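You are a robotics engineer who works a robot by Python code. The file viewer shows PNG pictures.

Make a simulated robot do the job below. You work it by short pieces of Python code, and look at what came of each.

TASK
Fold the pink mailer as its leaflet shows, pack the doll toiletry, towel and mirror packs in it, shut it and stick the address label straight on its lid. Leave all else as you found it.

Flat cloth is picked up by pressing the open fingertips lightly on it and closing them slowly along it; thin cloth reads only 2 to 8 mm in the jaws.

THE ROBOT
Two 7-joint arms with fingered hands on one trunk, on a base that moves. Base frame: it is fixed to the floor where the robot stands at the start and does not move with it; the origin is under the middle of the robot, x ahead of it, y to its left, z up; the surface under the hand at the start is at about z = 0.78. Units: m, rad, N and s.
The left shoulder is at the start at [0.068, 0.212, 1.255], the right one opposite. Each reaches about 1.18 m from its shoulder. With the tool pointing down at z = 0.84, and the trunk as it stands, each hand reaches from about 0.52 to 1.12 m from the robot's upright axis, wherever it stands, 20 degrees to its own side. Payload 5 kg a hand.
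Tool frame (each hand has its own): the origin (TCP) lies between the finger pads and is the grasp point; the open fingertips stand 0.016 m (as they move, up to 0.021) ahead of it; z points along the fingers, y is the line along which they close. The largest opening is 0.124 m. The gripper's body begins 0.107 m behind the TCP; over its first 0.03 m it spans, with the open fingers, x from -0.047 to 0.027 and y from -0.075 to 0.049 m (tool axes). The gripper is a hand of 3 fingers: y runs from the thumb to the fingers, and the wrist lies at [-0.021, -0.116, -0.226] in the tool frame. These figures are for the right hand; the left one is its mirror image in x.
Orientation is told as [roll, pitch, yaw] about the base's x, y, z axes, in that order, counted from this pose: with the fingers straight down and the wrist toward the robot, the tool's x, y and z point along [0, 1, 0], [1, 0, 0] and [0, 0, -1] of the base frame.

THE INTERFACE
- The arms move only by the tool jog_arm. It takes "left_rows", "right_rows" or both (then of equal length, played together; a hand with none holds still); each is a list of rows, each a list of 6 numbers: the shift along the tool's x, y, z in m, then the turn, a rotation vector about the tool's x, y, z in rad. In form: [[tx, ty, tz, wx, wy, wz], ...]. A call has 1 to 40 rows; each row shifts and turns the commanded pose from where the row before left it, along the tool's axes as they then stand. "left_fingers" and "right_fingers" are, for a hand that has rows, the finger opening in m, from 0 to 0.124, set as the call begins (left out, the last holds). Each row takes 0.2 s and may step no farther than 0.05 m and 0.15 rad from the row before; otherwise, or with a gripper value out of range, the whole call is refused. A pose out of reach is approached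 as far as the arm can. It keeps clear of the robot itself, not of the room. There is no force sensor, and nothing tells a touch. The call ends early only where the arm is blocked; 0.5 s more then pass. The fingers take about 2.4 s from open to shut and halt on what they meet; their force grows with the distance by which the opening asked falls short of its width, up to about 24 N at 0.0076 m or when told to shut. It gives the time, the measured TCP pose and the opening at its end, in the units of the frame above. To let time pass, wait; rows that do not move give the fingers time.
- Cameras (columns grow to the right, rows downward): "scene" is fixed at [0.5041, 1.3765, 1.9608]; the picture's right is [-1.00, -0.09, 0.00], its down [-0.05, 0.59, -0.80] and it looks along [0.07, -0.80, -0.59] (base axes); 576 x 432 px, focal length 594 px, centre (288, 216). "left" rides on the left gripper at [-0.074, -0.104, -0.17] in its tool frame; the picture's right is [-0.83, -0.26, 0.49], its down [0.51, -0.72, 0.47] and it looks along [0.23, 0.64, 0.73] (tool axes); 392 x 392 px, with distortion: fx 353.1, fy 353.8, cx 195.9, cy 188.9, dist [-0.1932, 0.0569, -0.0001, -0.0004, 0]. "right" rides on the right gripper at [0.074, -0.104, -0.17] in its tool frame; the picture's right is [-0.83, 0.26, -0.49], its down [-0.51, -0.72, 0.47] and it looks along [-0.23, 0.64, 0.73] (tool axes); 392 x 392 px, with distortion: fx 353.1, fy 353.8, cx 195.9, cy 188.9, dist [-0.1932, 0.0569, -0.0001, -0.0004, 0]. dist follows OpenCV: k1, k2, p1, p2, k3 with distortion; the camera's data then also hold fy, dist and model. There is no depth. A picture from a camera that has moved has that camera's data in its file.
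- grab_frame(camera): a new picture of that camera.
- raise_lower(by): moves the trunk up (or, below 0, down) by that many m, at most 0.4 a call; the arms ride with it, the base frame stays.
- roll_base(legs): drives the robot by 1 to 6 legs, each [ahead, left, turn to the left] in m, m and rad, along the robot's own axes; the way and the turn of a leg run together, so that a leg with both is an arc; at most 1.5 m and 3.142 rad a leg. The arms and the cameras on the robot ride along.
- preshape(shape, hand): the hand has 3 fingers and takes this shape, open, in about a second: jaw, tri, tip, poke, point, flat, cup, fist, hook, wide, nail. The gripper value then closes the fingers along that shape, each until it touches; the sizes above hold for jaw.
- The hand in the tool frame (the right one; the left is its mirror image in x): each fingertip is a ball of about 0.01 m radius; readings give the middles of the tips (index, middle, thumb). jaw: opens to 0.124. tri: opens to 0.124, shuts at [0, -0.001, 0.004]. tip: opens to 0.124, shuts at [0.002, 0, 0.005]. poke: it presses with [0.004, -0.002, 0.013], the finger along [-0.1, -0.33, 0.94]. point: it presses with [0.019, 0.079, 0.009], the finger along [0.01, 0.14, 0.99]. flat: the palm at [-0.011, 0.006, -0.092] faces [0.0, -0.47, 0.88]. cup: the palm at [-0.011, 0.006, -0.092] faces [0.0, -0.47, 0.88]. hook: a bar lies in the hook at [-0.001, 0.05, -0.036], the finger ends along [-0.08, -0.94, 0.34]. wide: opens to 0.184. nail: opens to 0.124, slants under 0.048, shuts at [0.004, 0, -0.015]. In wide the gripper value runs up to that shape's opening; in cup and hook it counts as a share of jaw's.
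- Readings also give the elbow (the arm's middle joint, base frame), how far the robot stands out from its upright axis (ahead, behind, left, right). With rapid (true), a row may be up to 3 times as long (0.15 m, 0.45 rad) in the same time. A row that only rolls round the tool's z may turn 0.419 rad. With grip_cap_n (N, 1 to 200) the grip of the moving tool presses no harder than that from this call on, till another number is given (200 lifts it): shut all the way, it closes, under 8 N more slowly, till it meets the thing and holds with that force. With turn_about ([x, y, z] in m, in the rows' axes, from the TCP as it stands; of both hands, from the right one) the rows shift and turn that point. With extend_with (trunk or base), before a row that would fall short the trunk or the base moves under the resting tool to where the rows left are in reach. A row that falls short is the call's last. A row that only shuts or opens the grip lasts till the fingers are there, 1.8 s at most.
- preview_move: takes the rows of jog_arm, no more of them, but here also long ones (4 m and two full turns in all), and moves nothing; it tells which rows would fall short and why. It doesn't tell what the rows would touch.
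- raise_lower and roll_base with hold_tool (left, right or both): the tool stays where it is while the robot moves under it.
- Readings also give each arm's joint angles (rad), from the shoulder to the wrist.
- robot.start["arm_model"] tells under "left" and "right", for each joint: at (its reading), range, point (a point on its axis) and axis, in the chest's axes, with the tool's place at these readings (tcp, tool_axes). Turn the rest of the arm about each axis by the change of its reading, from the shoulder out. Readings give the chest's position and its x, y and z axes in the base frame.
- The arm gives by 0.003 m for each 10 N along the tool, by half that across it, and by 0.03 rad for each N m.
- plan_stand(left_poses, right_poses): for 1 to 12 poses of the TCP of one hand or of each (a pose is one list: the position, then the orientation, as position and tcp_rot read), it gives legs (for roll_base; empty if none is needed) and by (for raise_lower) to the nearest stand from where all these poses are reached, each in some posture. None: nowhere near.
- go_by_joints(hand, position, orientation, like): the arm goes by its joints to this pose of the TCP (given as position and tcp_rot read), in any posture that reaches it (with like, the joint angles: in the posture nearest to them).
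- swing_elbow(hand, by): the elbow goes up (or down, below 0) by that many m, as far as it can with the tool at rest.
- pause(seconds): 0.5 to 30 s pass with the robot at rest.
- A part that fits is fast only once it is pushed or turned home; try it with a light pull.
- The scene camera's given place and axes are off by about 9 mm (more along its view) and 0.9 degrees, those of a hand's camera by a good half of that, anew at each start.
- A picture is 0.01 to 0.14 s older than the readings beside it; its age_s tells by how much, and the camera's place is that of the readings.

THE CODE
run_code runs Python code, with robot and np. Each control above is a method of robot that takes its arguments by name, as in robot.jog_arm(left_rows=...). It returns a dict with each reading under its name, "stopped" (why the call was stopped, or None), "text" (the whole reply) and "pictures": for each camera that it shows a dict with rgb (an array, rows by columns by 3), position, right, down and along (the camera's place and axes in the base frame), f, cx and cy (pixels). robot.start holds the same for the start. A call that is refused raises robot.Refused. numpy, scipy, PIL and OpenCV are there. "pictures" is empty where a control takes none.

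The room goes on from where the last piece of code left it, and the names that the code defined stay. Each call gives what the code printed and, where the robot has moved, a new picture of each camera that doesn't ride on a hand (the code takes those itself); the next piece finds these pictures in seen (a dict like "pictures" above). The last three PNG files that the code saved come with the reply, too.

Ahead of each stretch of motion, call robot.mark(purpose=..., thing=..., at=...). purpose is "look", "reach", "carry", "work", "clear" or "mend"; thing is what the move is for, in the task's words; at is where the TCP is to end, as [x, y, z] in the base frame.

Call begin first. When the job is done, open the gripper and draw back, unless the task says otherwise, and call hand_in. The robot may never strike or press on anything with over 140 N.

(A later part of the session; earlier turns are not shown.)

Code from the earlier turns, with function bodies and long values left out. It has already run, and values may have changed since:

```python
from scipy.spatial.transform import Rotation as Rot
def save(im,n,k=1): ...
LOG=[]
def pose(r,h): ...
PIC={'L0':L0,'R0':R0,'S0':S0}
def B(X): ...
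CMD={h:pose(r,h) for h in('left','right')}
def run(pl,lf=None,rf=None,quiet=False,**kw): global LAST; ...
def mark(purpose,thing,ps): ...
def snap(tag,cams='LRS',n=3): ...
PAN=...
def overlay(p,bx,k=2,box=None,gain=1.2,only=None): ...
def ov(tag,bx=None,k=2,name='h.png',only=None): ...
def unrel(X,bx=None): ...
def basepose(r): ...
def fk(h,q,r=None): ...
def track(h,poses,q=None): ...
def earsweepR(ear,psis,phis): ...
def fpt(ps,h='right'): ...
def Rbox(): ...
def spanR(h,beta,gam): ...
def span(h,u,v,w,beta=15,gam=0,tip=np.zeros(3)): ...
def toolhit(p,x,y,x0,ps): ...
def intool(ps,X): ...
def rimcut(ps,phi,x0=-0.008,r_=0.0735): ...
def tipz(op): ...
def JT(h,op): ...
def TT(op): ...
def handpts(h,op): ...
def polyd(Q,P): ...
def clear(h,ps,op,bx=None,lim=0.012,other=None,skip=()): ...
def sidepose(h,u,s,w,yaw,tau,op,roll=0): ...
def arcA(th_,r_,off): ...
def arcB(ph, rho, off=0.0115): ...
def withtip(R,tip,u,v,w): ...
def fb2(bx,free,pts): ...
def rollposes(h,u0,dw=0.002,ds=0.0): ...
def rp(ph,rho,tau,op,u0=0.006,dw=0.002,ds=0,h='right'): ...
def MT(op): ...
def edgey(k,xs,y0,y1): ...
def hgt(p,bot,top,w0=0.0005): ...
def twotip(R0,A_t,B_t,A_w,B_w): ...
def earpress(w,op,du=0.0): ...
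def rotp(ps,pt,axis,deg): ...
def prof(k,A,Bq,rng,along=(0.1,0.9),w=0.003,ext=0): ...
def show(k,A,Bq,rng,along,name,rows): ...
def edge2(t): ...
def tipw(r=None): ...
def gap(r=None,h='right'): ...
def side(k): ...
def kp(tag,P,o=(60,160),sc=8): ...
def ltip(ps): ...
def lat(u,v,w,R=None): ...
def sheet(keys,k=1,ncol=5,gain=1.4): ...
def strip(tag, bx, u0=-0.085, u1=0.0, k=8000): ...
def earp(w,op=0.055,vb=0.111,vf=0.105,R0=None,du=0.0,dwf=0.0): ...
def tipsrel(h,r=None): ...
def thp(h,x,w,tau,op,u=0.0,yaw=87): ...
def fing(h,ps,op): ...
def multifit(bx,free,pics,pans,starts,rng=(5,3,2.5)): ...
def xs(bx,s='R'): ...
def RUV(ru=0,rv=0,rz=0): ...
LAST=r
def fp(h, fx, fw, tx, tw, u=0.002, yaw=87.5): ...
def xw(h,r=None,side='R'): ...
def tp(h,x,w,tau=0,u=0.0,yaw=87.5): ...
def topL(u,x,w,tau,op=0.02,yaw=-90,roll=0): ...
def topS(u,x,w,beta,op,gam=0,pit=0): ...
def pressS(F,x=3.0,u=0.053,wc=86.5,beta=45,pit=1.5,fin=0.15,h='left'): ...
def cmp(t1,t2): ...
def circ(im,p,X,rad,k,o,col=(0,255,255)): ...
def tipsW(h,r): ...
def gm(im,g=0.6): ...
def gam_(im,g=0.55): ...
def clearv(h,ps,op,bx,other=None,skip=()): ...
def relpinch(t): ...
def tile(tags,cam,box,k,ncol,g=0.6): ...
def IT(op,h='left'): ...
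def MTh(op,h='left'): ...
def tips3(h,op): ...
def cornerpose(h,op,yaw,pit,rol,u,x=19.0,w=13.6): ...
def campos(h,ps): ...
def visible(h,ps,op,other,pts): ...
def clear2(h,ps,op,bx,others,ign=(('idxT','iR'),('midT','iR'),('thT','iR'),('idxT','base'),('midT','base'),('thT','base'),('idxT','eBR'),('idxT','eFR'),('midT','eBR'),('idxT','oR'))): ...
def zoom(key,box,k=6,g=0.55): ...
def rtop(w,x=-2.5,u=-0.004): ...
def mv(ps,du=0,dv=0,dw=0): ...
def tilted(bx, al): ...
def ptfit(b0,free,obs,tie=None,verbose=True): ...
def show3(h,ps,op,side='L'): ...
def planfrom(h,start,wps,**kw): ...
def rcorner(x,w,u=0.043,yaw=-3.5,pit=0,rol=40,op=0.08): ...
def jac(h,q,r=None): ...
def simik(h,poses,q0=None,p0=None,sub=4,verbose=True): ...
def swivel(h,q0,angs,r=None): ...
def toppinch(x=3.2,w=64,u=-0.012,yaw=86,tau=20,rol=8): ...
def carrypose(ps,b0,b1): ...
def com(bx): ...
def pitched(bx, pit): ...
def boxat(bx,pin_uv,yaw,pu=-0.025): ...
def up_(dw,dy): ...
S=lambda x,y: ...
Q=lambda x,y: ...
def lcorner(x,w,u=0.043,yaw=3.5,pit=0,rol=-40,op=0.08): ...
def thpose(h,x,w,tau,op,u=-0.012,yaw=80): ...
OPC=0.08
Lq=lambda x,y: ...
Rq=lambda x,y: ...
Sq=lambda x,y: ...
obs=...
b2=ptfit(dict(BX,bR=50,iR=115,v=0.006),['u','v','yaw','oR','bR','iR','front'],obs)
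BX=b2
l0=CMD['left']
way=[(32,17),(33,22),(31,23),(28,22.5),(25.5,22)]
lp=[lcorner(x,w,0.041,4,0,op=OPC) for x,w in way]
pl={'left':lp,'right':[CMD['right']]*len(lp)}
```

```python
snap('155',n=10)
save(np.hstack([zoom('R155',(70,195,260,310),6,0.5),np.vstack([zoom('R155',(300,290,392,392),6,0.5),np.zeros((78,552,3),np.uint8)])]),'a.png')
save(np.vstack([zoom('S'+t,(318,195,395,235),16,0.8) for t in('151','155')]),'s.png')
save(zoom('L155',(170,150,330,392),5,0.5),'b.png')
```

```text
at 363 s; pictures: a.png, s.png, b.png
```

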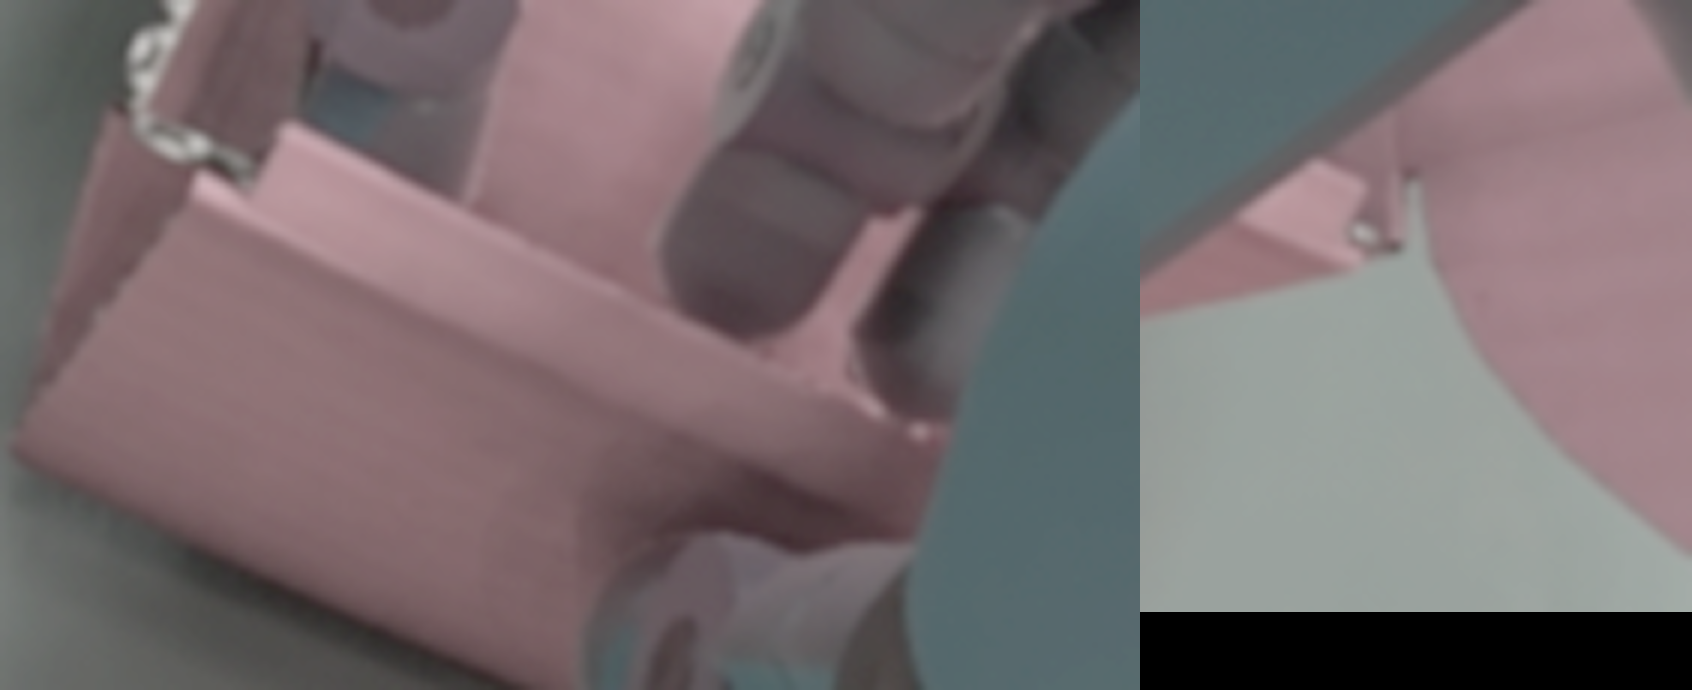

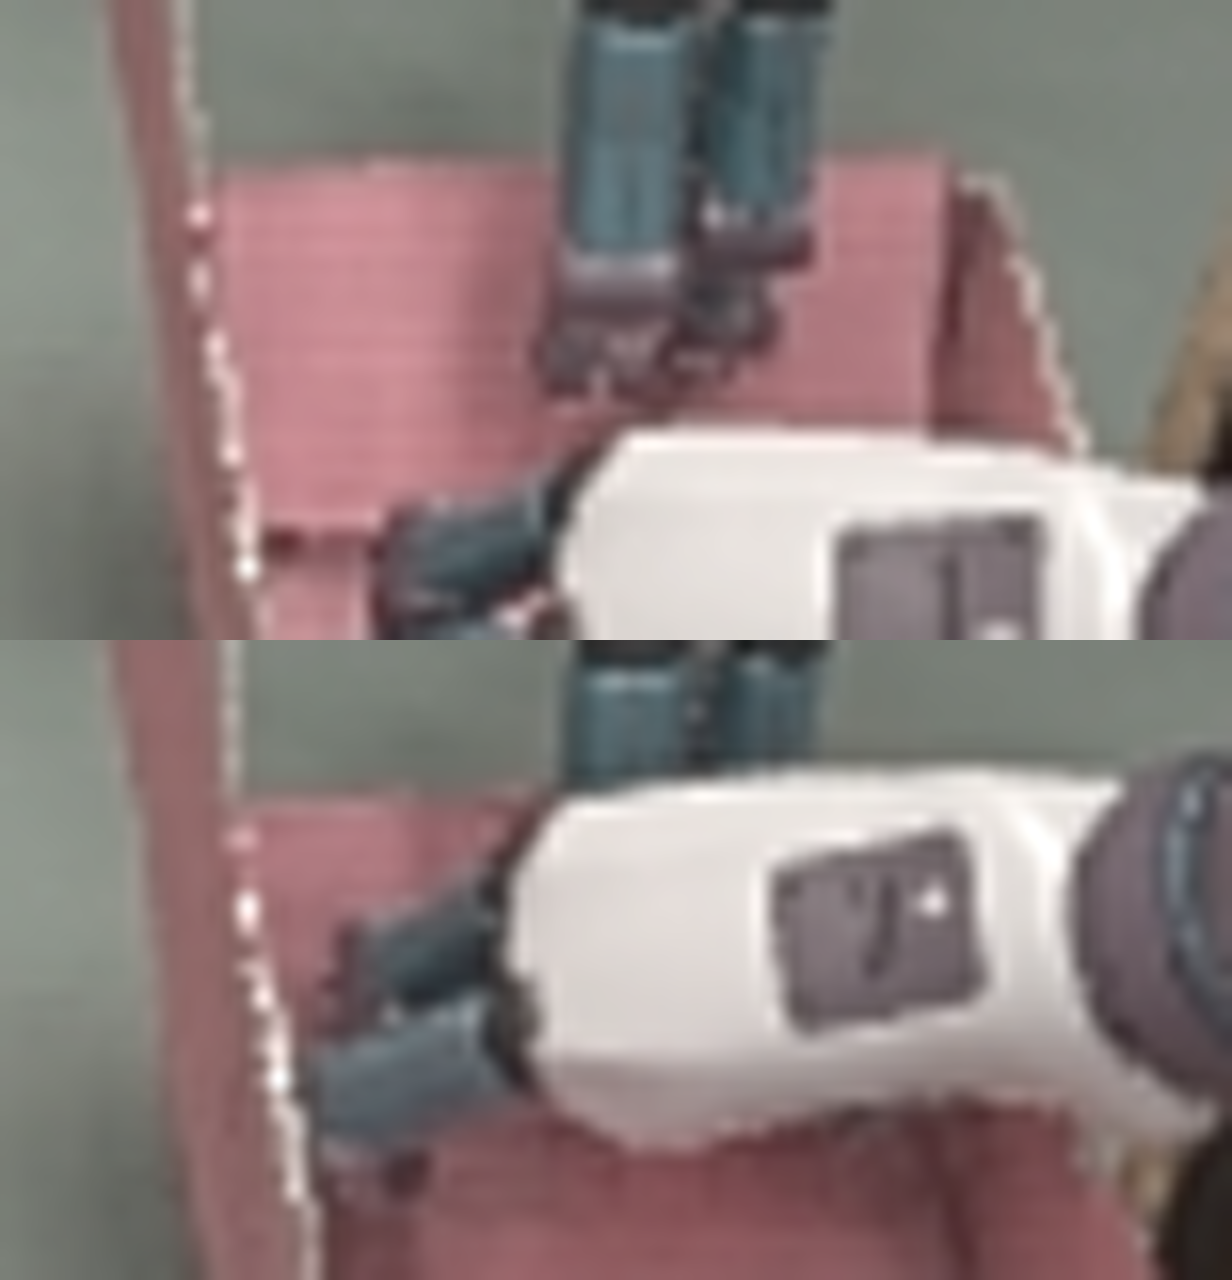

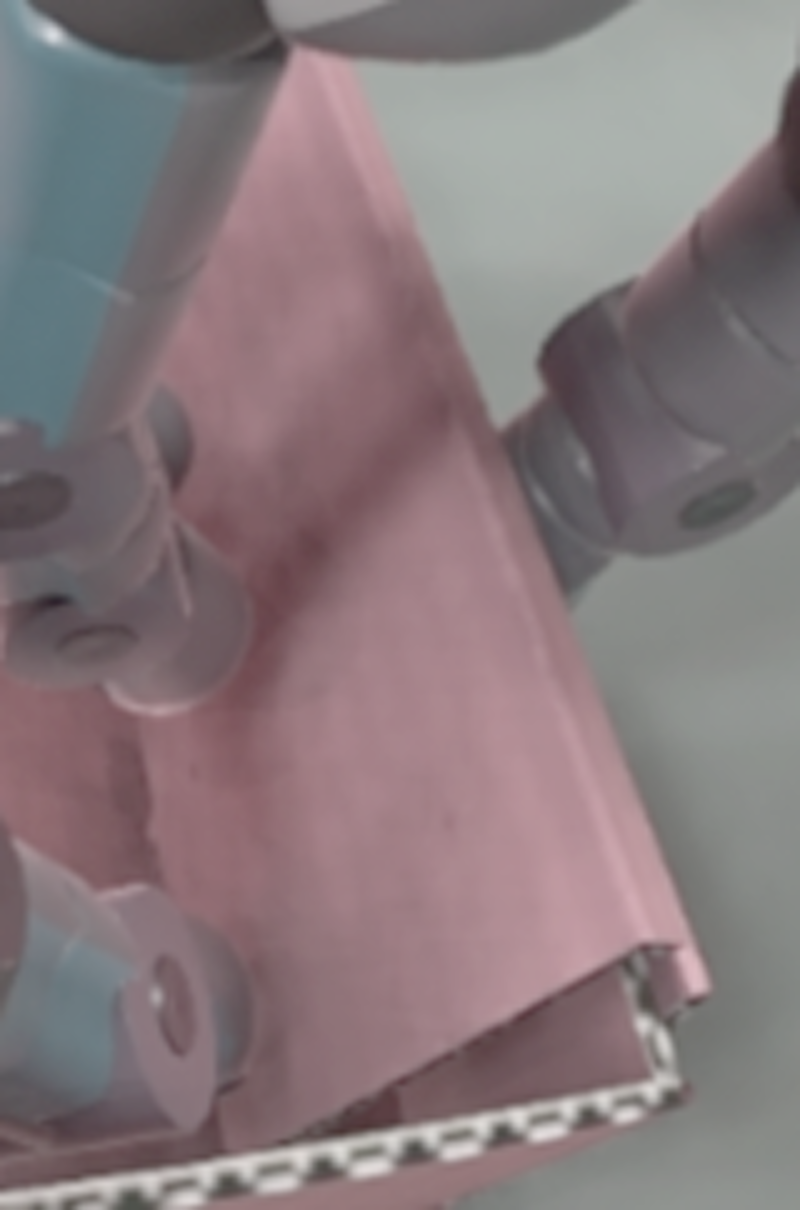

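```python
snap('156')
print(xw('right'),xw('left'))
print(LAST['text'])
save(np.hstack([zoom('L156',(0,0,392,392),2,0.6),zoom('R156',(0,0,392,392),2,0.6)]),'a.png')
save(zoom('S156',(0,0,576,432),2,0.7),'b.png')
ov('156',BX)
```

```text
[[-23.1, 34.2, 52.7], [1.6, 35.9, 51.6], [-18.3, -7.3, 55.2]] [[40.4, 32.9, 34.5], [40.3, 49.9, 22.3], [-56.9, 36.9, 27.8]]
t: 362.7
left_position: [0.4155, -0.1841, 0.815]
left_tcp_rot: [-0.694, -0.009, 0.247]
left_opening: 0.0793
left_shape: wide
left_fingertips: [[-0.0056, 0.0487, 0.0059], [0.0152, 0.0498, 0.0044], [0.0068, -0.0481, 0.0031]]
left_joint angles: [1.031, -0.003, -1.051, 1.606, -0.192, -1.3, 1.848]
left_elbow: [0.1656, 0.3662, 0.8706]
right_position: [0.4133, -0.2075, 0.8364]
right_tcp_rot: [-0.003, 0.009, 1.685]
right_opening: 0.0263
right_shape: jaw
right_fingertips: [[0.0093, 0.0191, 0.0035], [-0.0153, 0.0222, 0.0046], [0.0021, -0.0221, 0.0014]]
right_joint angles: [-0.833, 2.459, 0.541, 1.335, -0.264, 1.026, 1.075]
right_elbow: [0.0996, -0.319, 1.34]
left joints allow a turn about the tool's z of: [6.283, -1.745]
right joints allow a turn about the tool's z of: [1.92, -3.665]
trunk travel left (down, up): [-0.45, 0.113]
robot x, y, heading: [-0.2134, 0.2689, -0.236]
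stands out: [0.841, 0.26, 0.29, 0.592]
chest position: [-0.1664, 0.2578, 1.2662]
chest axes: [[0.8772, -0.2094, -0.4322], [0.2321, 0.9727, 0.0], [0.4204, -0.1003, 0.9018]]
at 363 s; pictures: a.png, b.png, h.png
```

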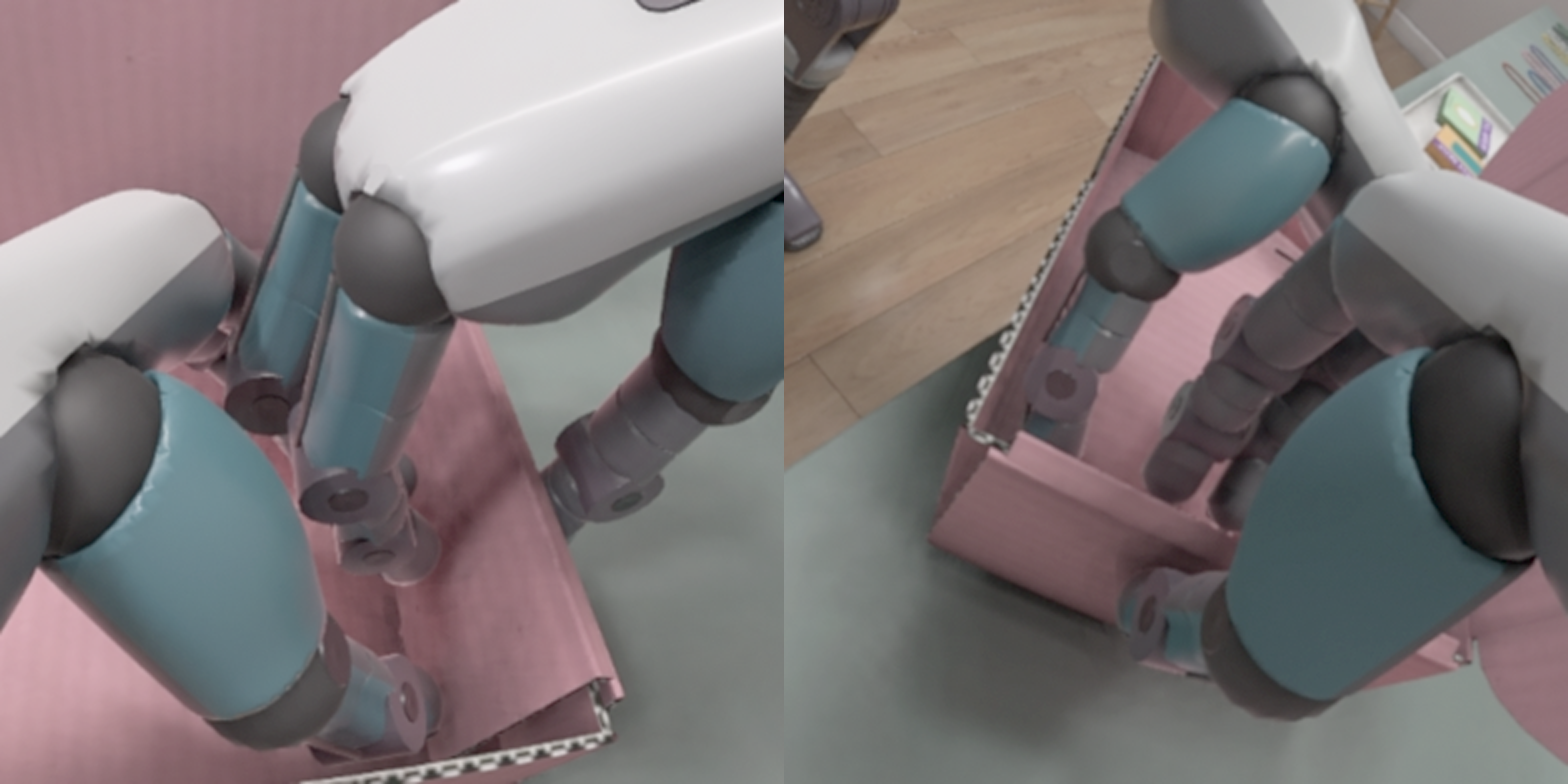

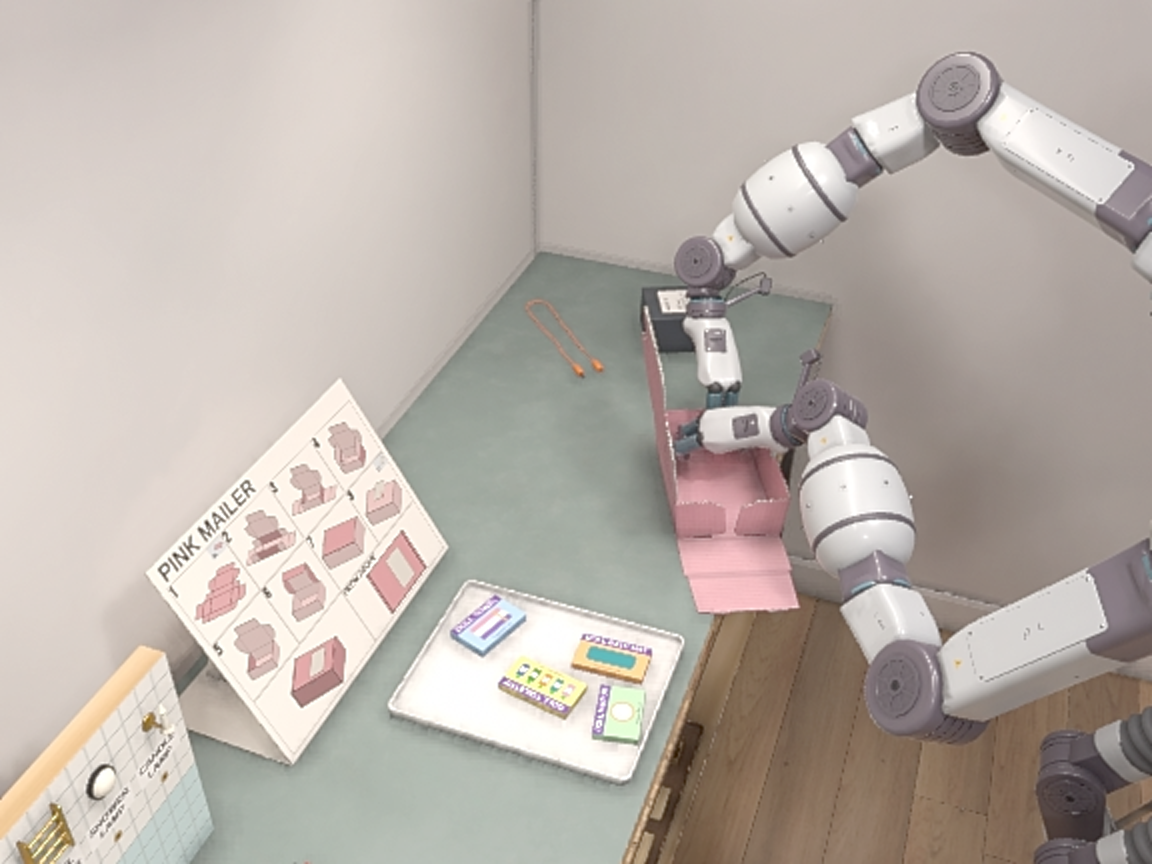

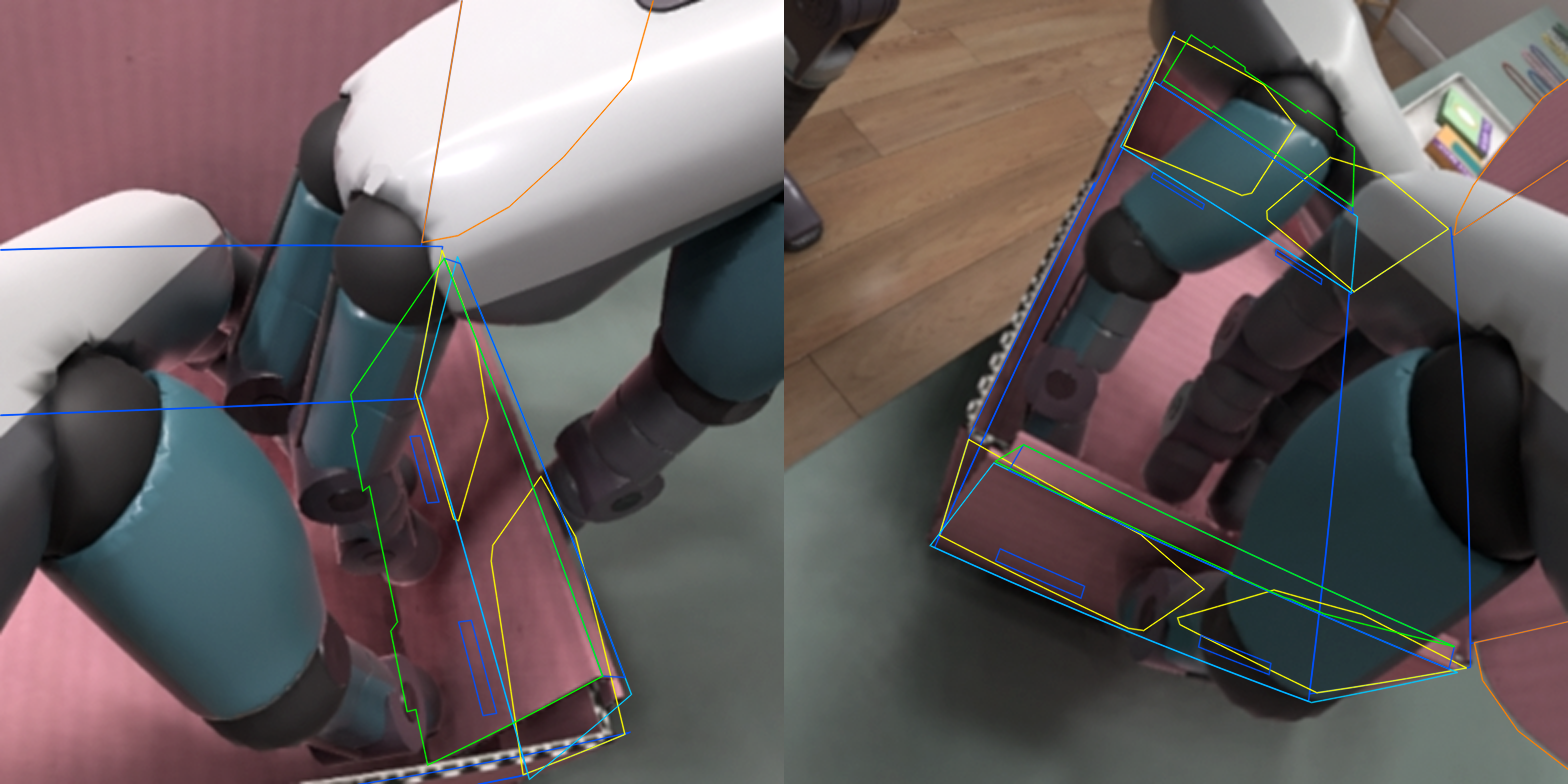

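```python
snap('156',n=8)
a=zoom('R156',(300,290,392,362),8,0.5); b=zoom('R156',(70,195,162,267),8,0.5)
c=zoom('L156',(240,320,332,392),8,0.5); d=zoom('L156',(190,140,282,212),8,0.5)
save(np.vstack([np.hstack([a,b]),np.hstack([c,d])]),'a.png')
save(zoom('S156',(310,180,410,290),10,0.6),'b.png')
print(PAN['eBR'][2],PAN['eFR'][2],PAN['iR'][2] if 'iR' in PAN else list(PAN))
```

```text
[(0.08, -0.113), (0.08, -0.181), (0.084, -0.185), (0.1313, -0.185), (0.1437, -0.161), (0.147, -0.113)] [(-0.08, -0.113), (-0.08, -0.181), (-0.084, -0.185), (-0.1313, -0.185), (-0.1437, -0.161), (-0.147, -0.113)] [(-0.073, -0.19555), (-0.0702, -0.26505), (-0.054, -0.26505), (-0.053, -0.26955), (-0.027, -0.26955), (-0.026, -0.26505), (0.026, -0.26505), (0.027, -0.26955), (0.053, -0.26955), (0.054, -0.26505), (0.0702, -0.26505), (0.073, -0.19555)]
at 363 s; pictures: a.png, b.png
```

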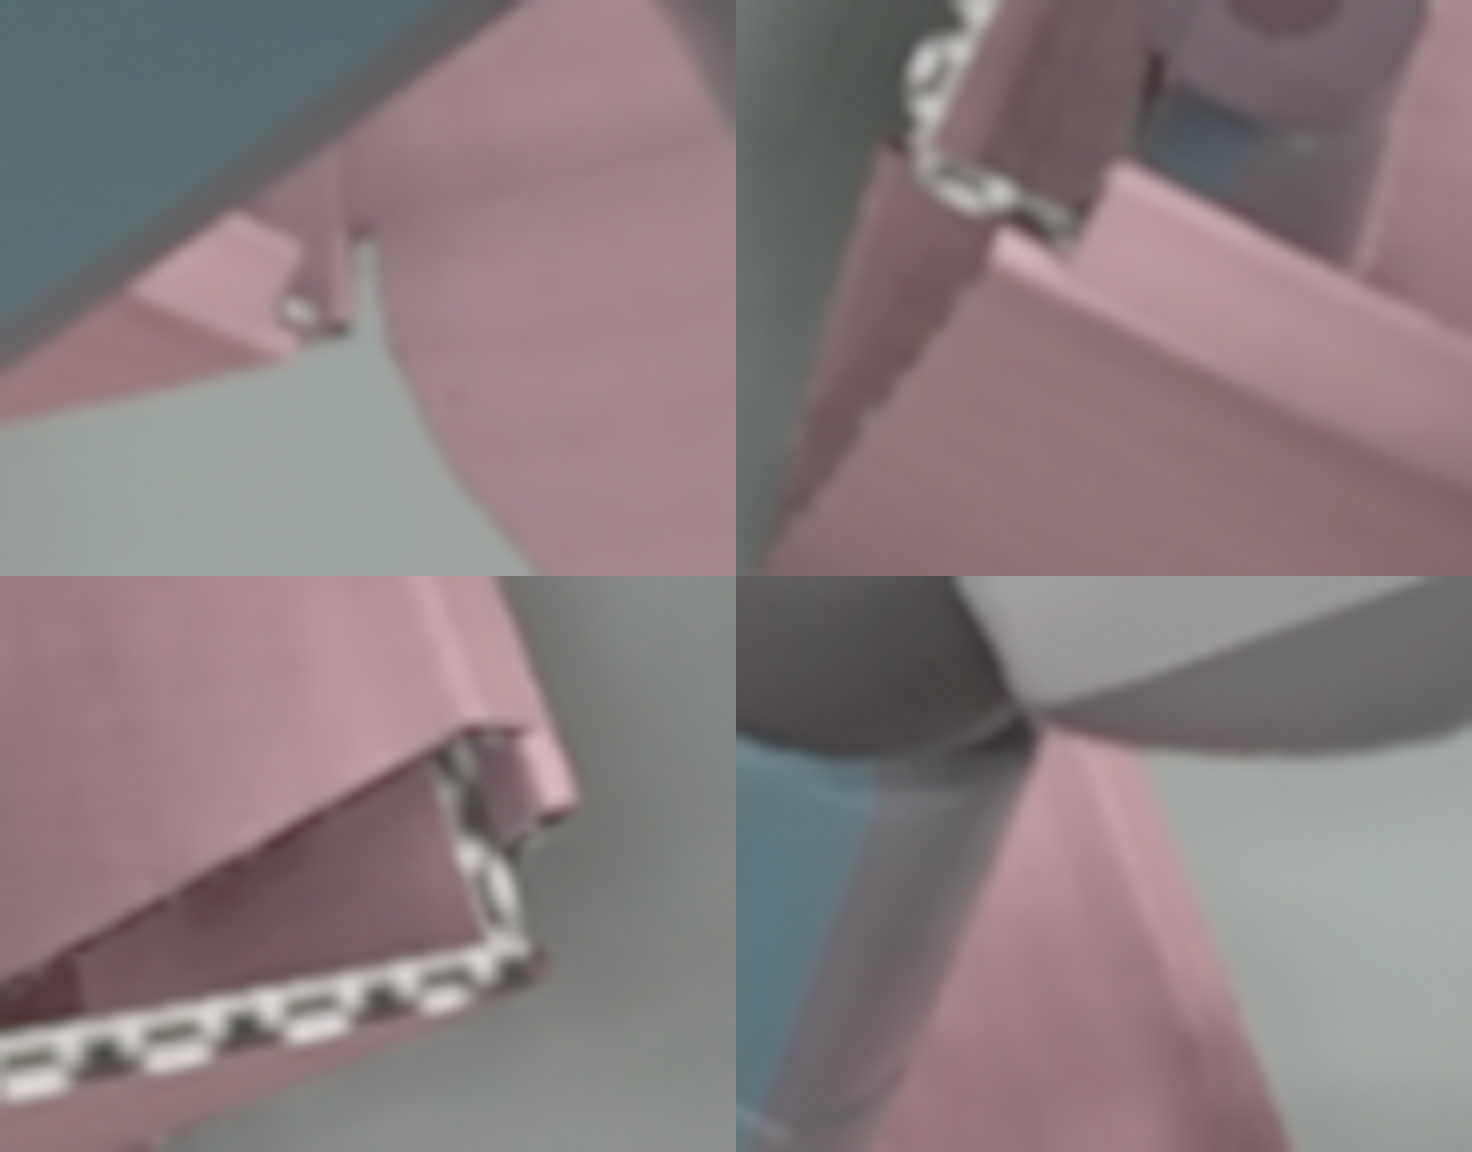

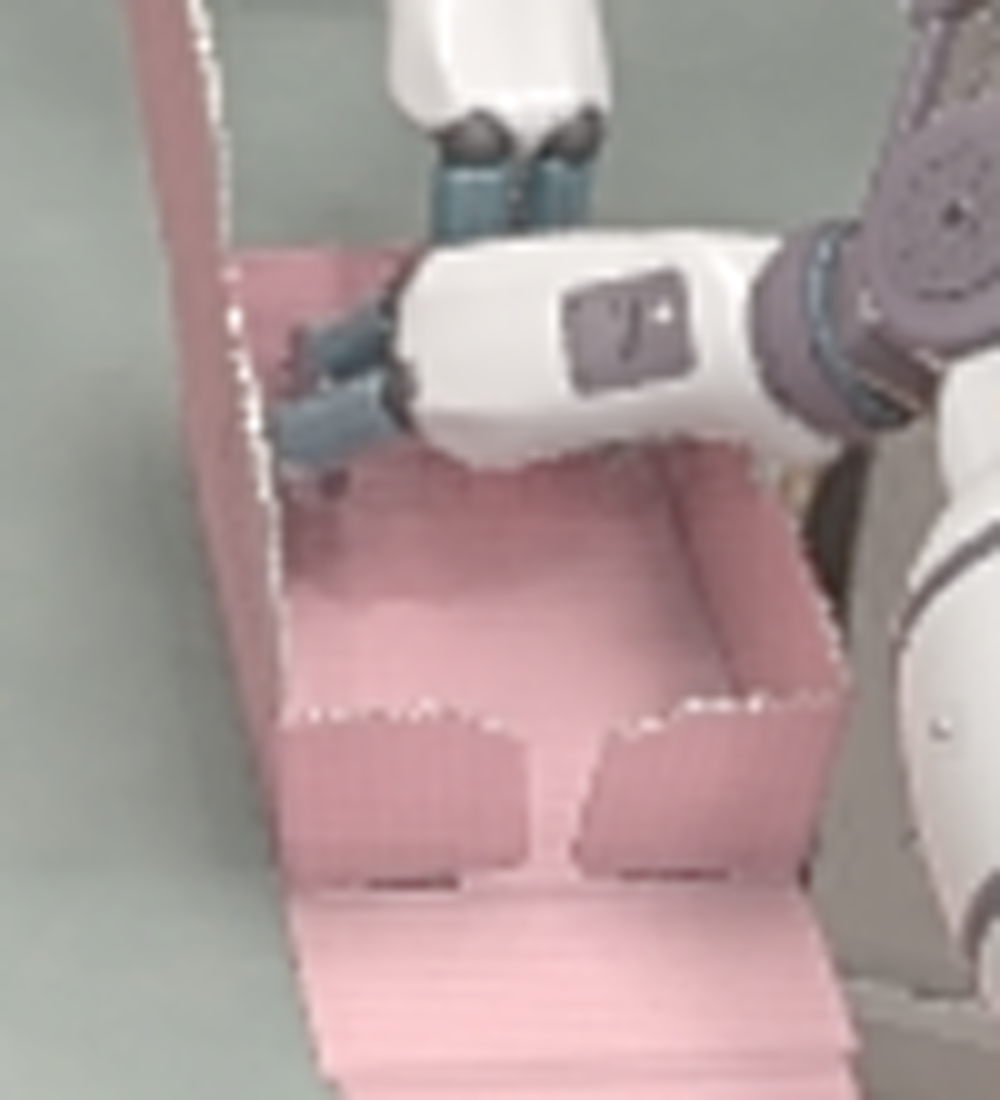

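```python
pl_,pr_=pose(LAST,'left'),pose(LAST,'right')
print(clear('left',pl_,0.079,other=(pr_,0.0263),lim=0.02))
nm,X,rad=handpts('left',0.079); X=unrel(B(pl_[0]+X@pl_[1].T))
n2,Y,r2=handpts('right',0.0263); Y=unrel(B(pr_[0]+Y@pr_[1].T))
D=np.linalg.norm(X[:,None]-Y,axis=2)-rad[:,None]-r2
idx=np.dstack(np.unravel_index(np.argsort(D.ravel()),D.shape))[0][:12]
for i,j in idx: print(nm[i],(X[i]*1000).round(),round(rad[i]*1000),n2[j],(Y[j]*1000).round(),round(r2[j]*1000),round(D[i,j]*1000))
for r in LOG[-14:]:
    print(round(r['t'],1),'Rop',r['right_opening'],xw('right',r),'| Lop',r['left_opening'],xw('left',r))
```

```text
thT-iR:-5 midT-base:8 thT-front:10 palm-OTHERmid:10 midT-table:11 idxT-eBR:16 thT-eFR:19
palm [ 16. -20. 121.] 16 mid [  6. -56. 124.] 12 10
th [-57. -34. 107.] 18 idx [-23. -55. 114.] 12 11
th [-57. -34. 107.] 18 idx [-23. -55. 105.] 11 11
palm [ 16. -20. 121.] 16 mid [  6. -56. 114.] 12 11
th [-55. -28. 115.] 18 idx [-23. -55. 114.] 12 12
th [-58. -39.  99.] 16 idx [-23. -55. 105.] 11 12
th [-55. -28. 115.] 18 idx [-24. -55. 124.] 12 12
palm [ 16. -20. 121.] 16 mid [  7. -57. 133.] 12 13
th [-57. -34. 107.] 18 idx [-24. -55. 124.] 12 13
th [-58. -39.  99.] 16 idx [-23. -57.  95.] 11 13
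th [-57. -34. 107.] 18 idx [-23. -57.  95.] 11 14
th [-58. -39.  99.] 16 idx [-23. -55. 114.] 12 14
332.1 Rop 0.0639 [[55.8, 126.3, 29.6], [56.3, 107.4, 16.5], [-25.4, 139.3, 13.7]] | Lop 0.1843 [[1.0, 291.6, 19.1], [23.9, 302.2, 19.5], [-64.8, 433.1, -112.8]]
335.2 Rop 0.0222 [[18.8, 131.3, 68.1], [28.8, 110.4, 67.5], [-15.1, 108.2, 54.4]] | Lop 0.1843 [[-39.6, 307.7, -52.0], [-19.0, 322.2, -51.9], [-132.5, 437.9, -179.2]]
336.1 Rop 0.0213 [[15.1, 131.6, 66.4], [25.9, 110.3, 64.5], [-15.4, 108.8, 53.7]] | Lop 0.1843 [[-39.5, 307.7, -52.1], [-18.9, 322.2, -52.0], [-132.4, 437.8, -179.3]]
338.1 Rop 0.0177 [[7.6, 143.3, 39.8], [17.4, 122.6, 37.9], [-19.5, 121.7, 28.5]] | Lop 0.1843 [[-39.5, 307.7, -52.1], [-18.9, 322.2, -52.0], [-132.4, 437.8, -179.3]]
341.5 Rop 0.009 [[-27.6, 27.5, 36.3], [-4.5, 27.4, 33.4], [-20.9, -1.6, 31.5]] | Lop 0.1843 [[-39.3, 307.7, -51.6], [-18.7, 322.2, -51.5], [-132.2, 437.9, -178.8]]
342.9 Rop 0.009 [[-29.2, 25.8, 36.0], [-6.4, 29.5, 33.1], [-17.7, -1.8, 31.4]] | Lop 0.1843 [[-39.1, 307.7, -51.5], [-18.5, 322.2, -51.4], [-132.0, 437.9, -178.7]]
346.2 Rop 0.0442 [[-20.3, 47.8, 128.6], [3.7, 42.3, 125.7], [-29.5, -18.0, 119.0]] | Lop 0.1843 [[-39.2, 307.8, -51.7], [-18.6, 322.3, -51.6], [-132.1, 438.0, -178.9]]
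351.2 Rop 0.075 [[-5.8, 25.1, 109.0], [16.2, 16.4, 110.0], [-26.9, -50.6, 56.4]] | Lop 0.0656 [[39.0, 101.7, 30.8], [40.7, 120.6, 14.3], [-45.7, 108.9, 16.9]]
352.9 Rop 0.0771 [[-13.9, 81.7, 106.8], [9.4, 78.0, 107.7], [-20.4, -4.8, 65.3]] | Lop 0.0662 [[38.1, 101.2, 32.7], [41.5, 119.5, 16.6], [-46.4, 108.5, 18.8]]
355.0 Rop 0.0334 [[-22.4, 48.1, 62.8], [2.2, 48.1, 62.8], [-19.3, -1.0, 55.6]] | Lop 0.0665 [[38.3, 101.1, 33.1], [40.3, 120.1, 16.8], [-46.6, 109.3, 18.3]]
357.3 Rop 0.0246 [[-23.2, 37.9, 50.6], [0.2, 38.6, 51.2], [-18.3, 0.8, 52.4]] | Lop 0.0663 [[37.8, 103.6, 31.7], [39.8, 122.6, 15.3], [-47.2, 111.6, 16.8]]
358.9 Rop 0.0239 [[-23.6, 35.8, 52.8], [0.8, 36.8, 54.6], [-18.1, -2.4, 55.2]] | Lop 0.0666 [[38.0, 103.2, 30.3], [39.9, 122.2, 14.0], [-48.2, 109.9, 16.6]]
361.2 Rop 0.0285 [[-23.1, 36.5, 54.0], [1.6, 38.1, 53.0], [-17.6, -9.2, 54.7]] | Lop 0.0699 [[37.1, 34.3, 31.6], [38.6, 53.4, 16.5], [-51.2, 38.6, 25.4]]
362.7 Rop 0.0263 [[-23.1, 34.2, 52.7], [1.6, 35.9, 51.6], [-18.3, -7.3, 55.2]] | Lop 0.0793 [[40.4, 32.9, 34.5], [40.3, 49.9, 22.3], [-56.9, 36.9, 27.8]]
at 363 s; pictures: none, as the robot has not moved
```

```python
ims=[]
for bk in (83.5,88,93):
    ims.append(overlay(PIC['S156'],dict(BX,back=bk),5,box=(305,140,405,320)))
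save(np.hstack(ims),'a.png')
print(sorted(k for k in PIC if k[0]=='S')[-40:])
ims=[zoom(k,(305,140,405,320),4,0.7) for k in ('S151','S153','S154','S155','S156') if k in PIC]
save(np.hstack(ims),'b.png')
```

```text
['S60', 'S61', 'S62', 'S64', 'S65', 'S66', 'S67', 'S68', 'S69', 'S7', 'S70', 'S71', 'S72', 'S73', 'S74', 'S76', 'S77', 'S78', 'S79', 'S8', 'S80', 'S81', 'S82', 'S84', 'S85', 'S86', 'S87', 'S88', 'S89', 'S9', 'S90', 'S91', 'S92', 'S93', 'S94', 'S95', 'S96', 'S97', 'S98', 'S99']
at 363 s; pictures: a.png, b.png
```

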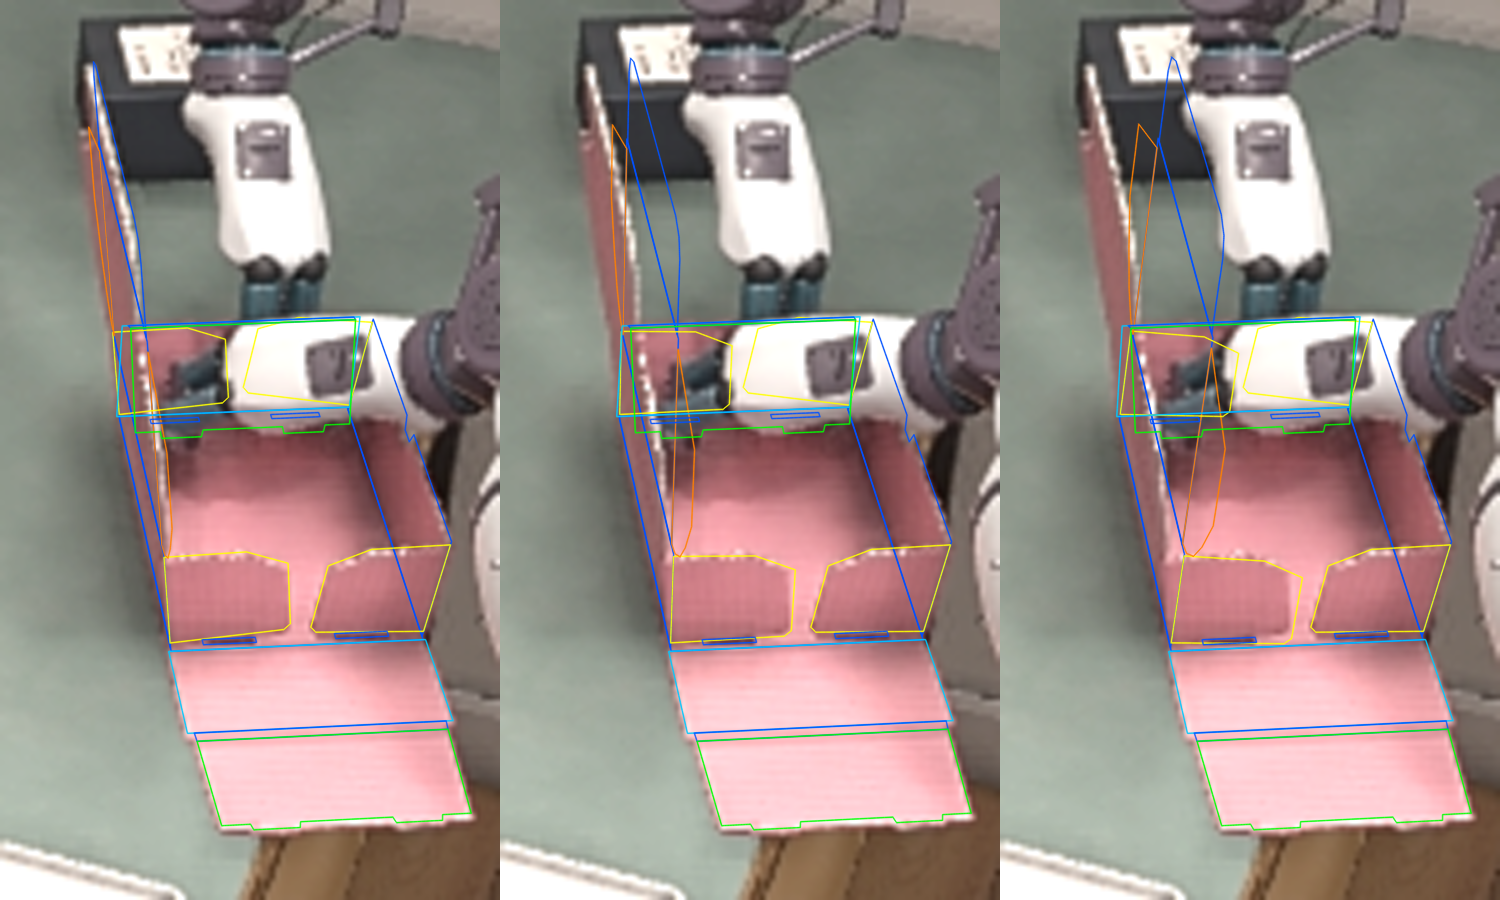

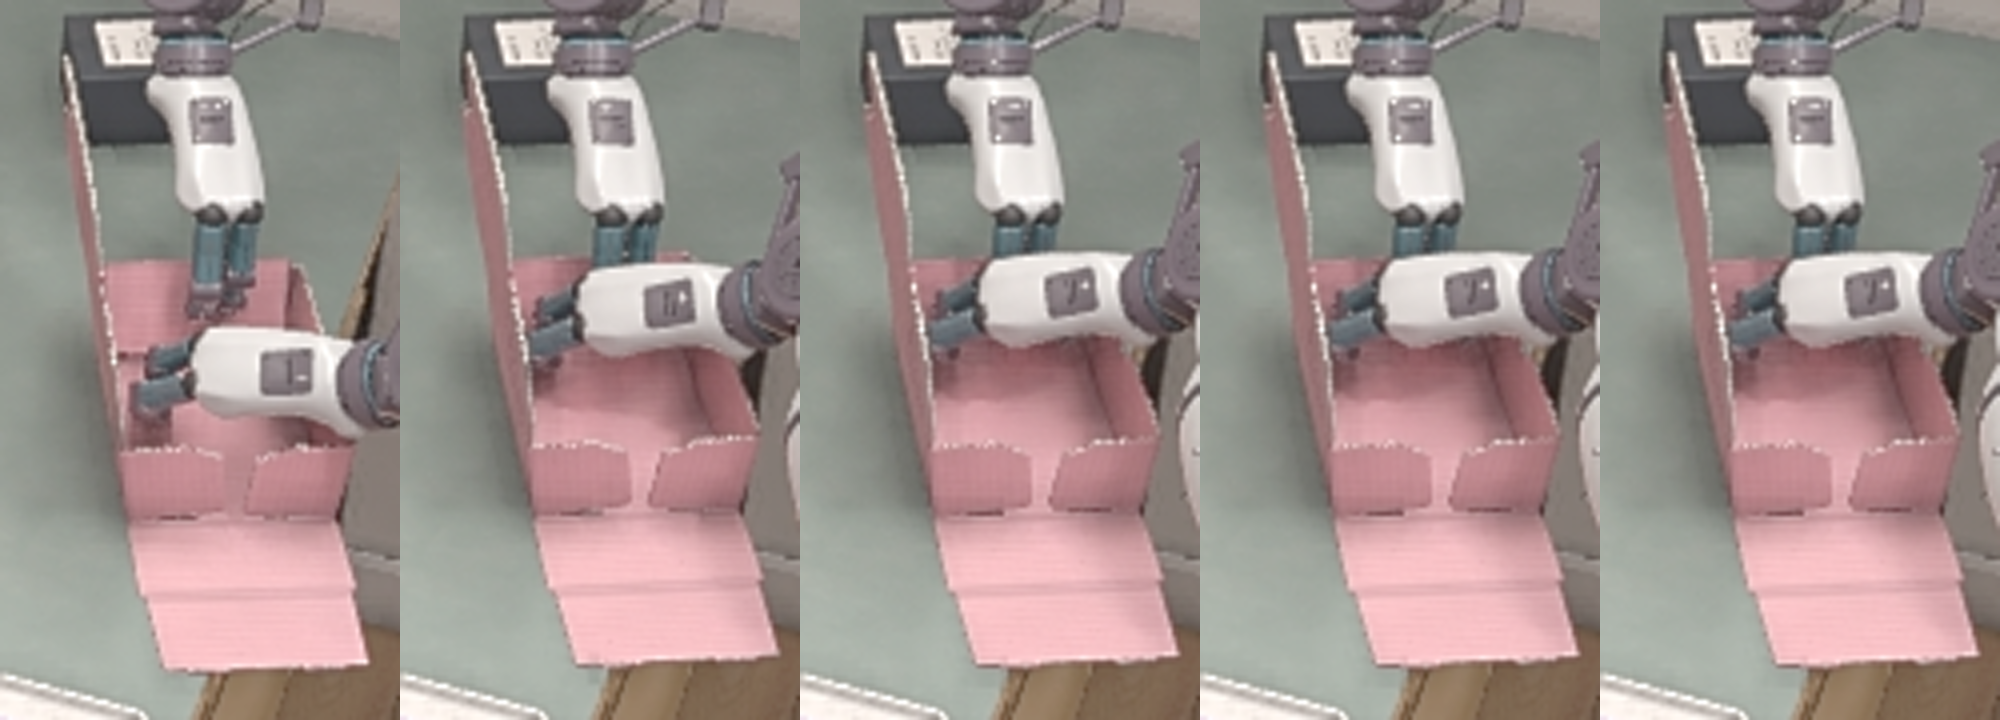

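```python
for h in ('left','right'):
    p,R=pose(LAST,h); pc,Rc=CMD[h]
    e=Rot.from_matrix(R@Rc.T).as_rotvec(); Rb_=Rbox()
    print(h,'dp box',((p-pc)@Rb_*1000).round(1),'drot box',(e@Rb_).round(3))
print([k for k in PIC if k[1:].isdigit() and int(k[1:])>=146])
save(np.vstack([np.hstack([zoom(k,(0,0,392,392),2,0.55) for k in ks]) for ks in (('L149','L150'),('L151','L152'))]),'a.png')
save(np.hstack([zoom(k,(320,195,400,255),7,0.6) for k in ('S148','S149','S150')]),'b.png')
```

```text
left dp box [ 0.6  5.5 -0.7] drot box [ 0.005 -0.009  0.006]
right dp box [ 0.6 -4.4 -0.6] drot box [-0.009 -0.002 -0.003]
['L146', 'R146', 'S146', 'S147', 'L148', 'R148', 'S148', 'L149', 'R149', 'S149', 'L150', 'R150', 'S150', 'L151', 'R151', 'S151', 'L152', 'R152', 'S152', 'L153', 'R153', 'S153', 'L154', 'R154', 'S154', 'L155', 'R155', 'S155', 'L156', 'R156', 'S156']
at 363 s; pictures: a.png, b.png
```

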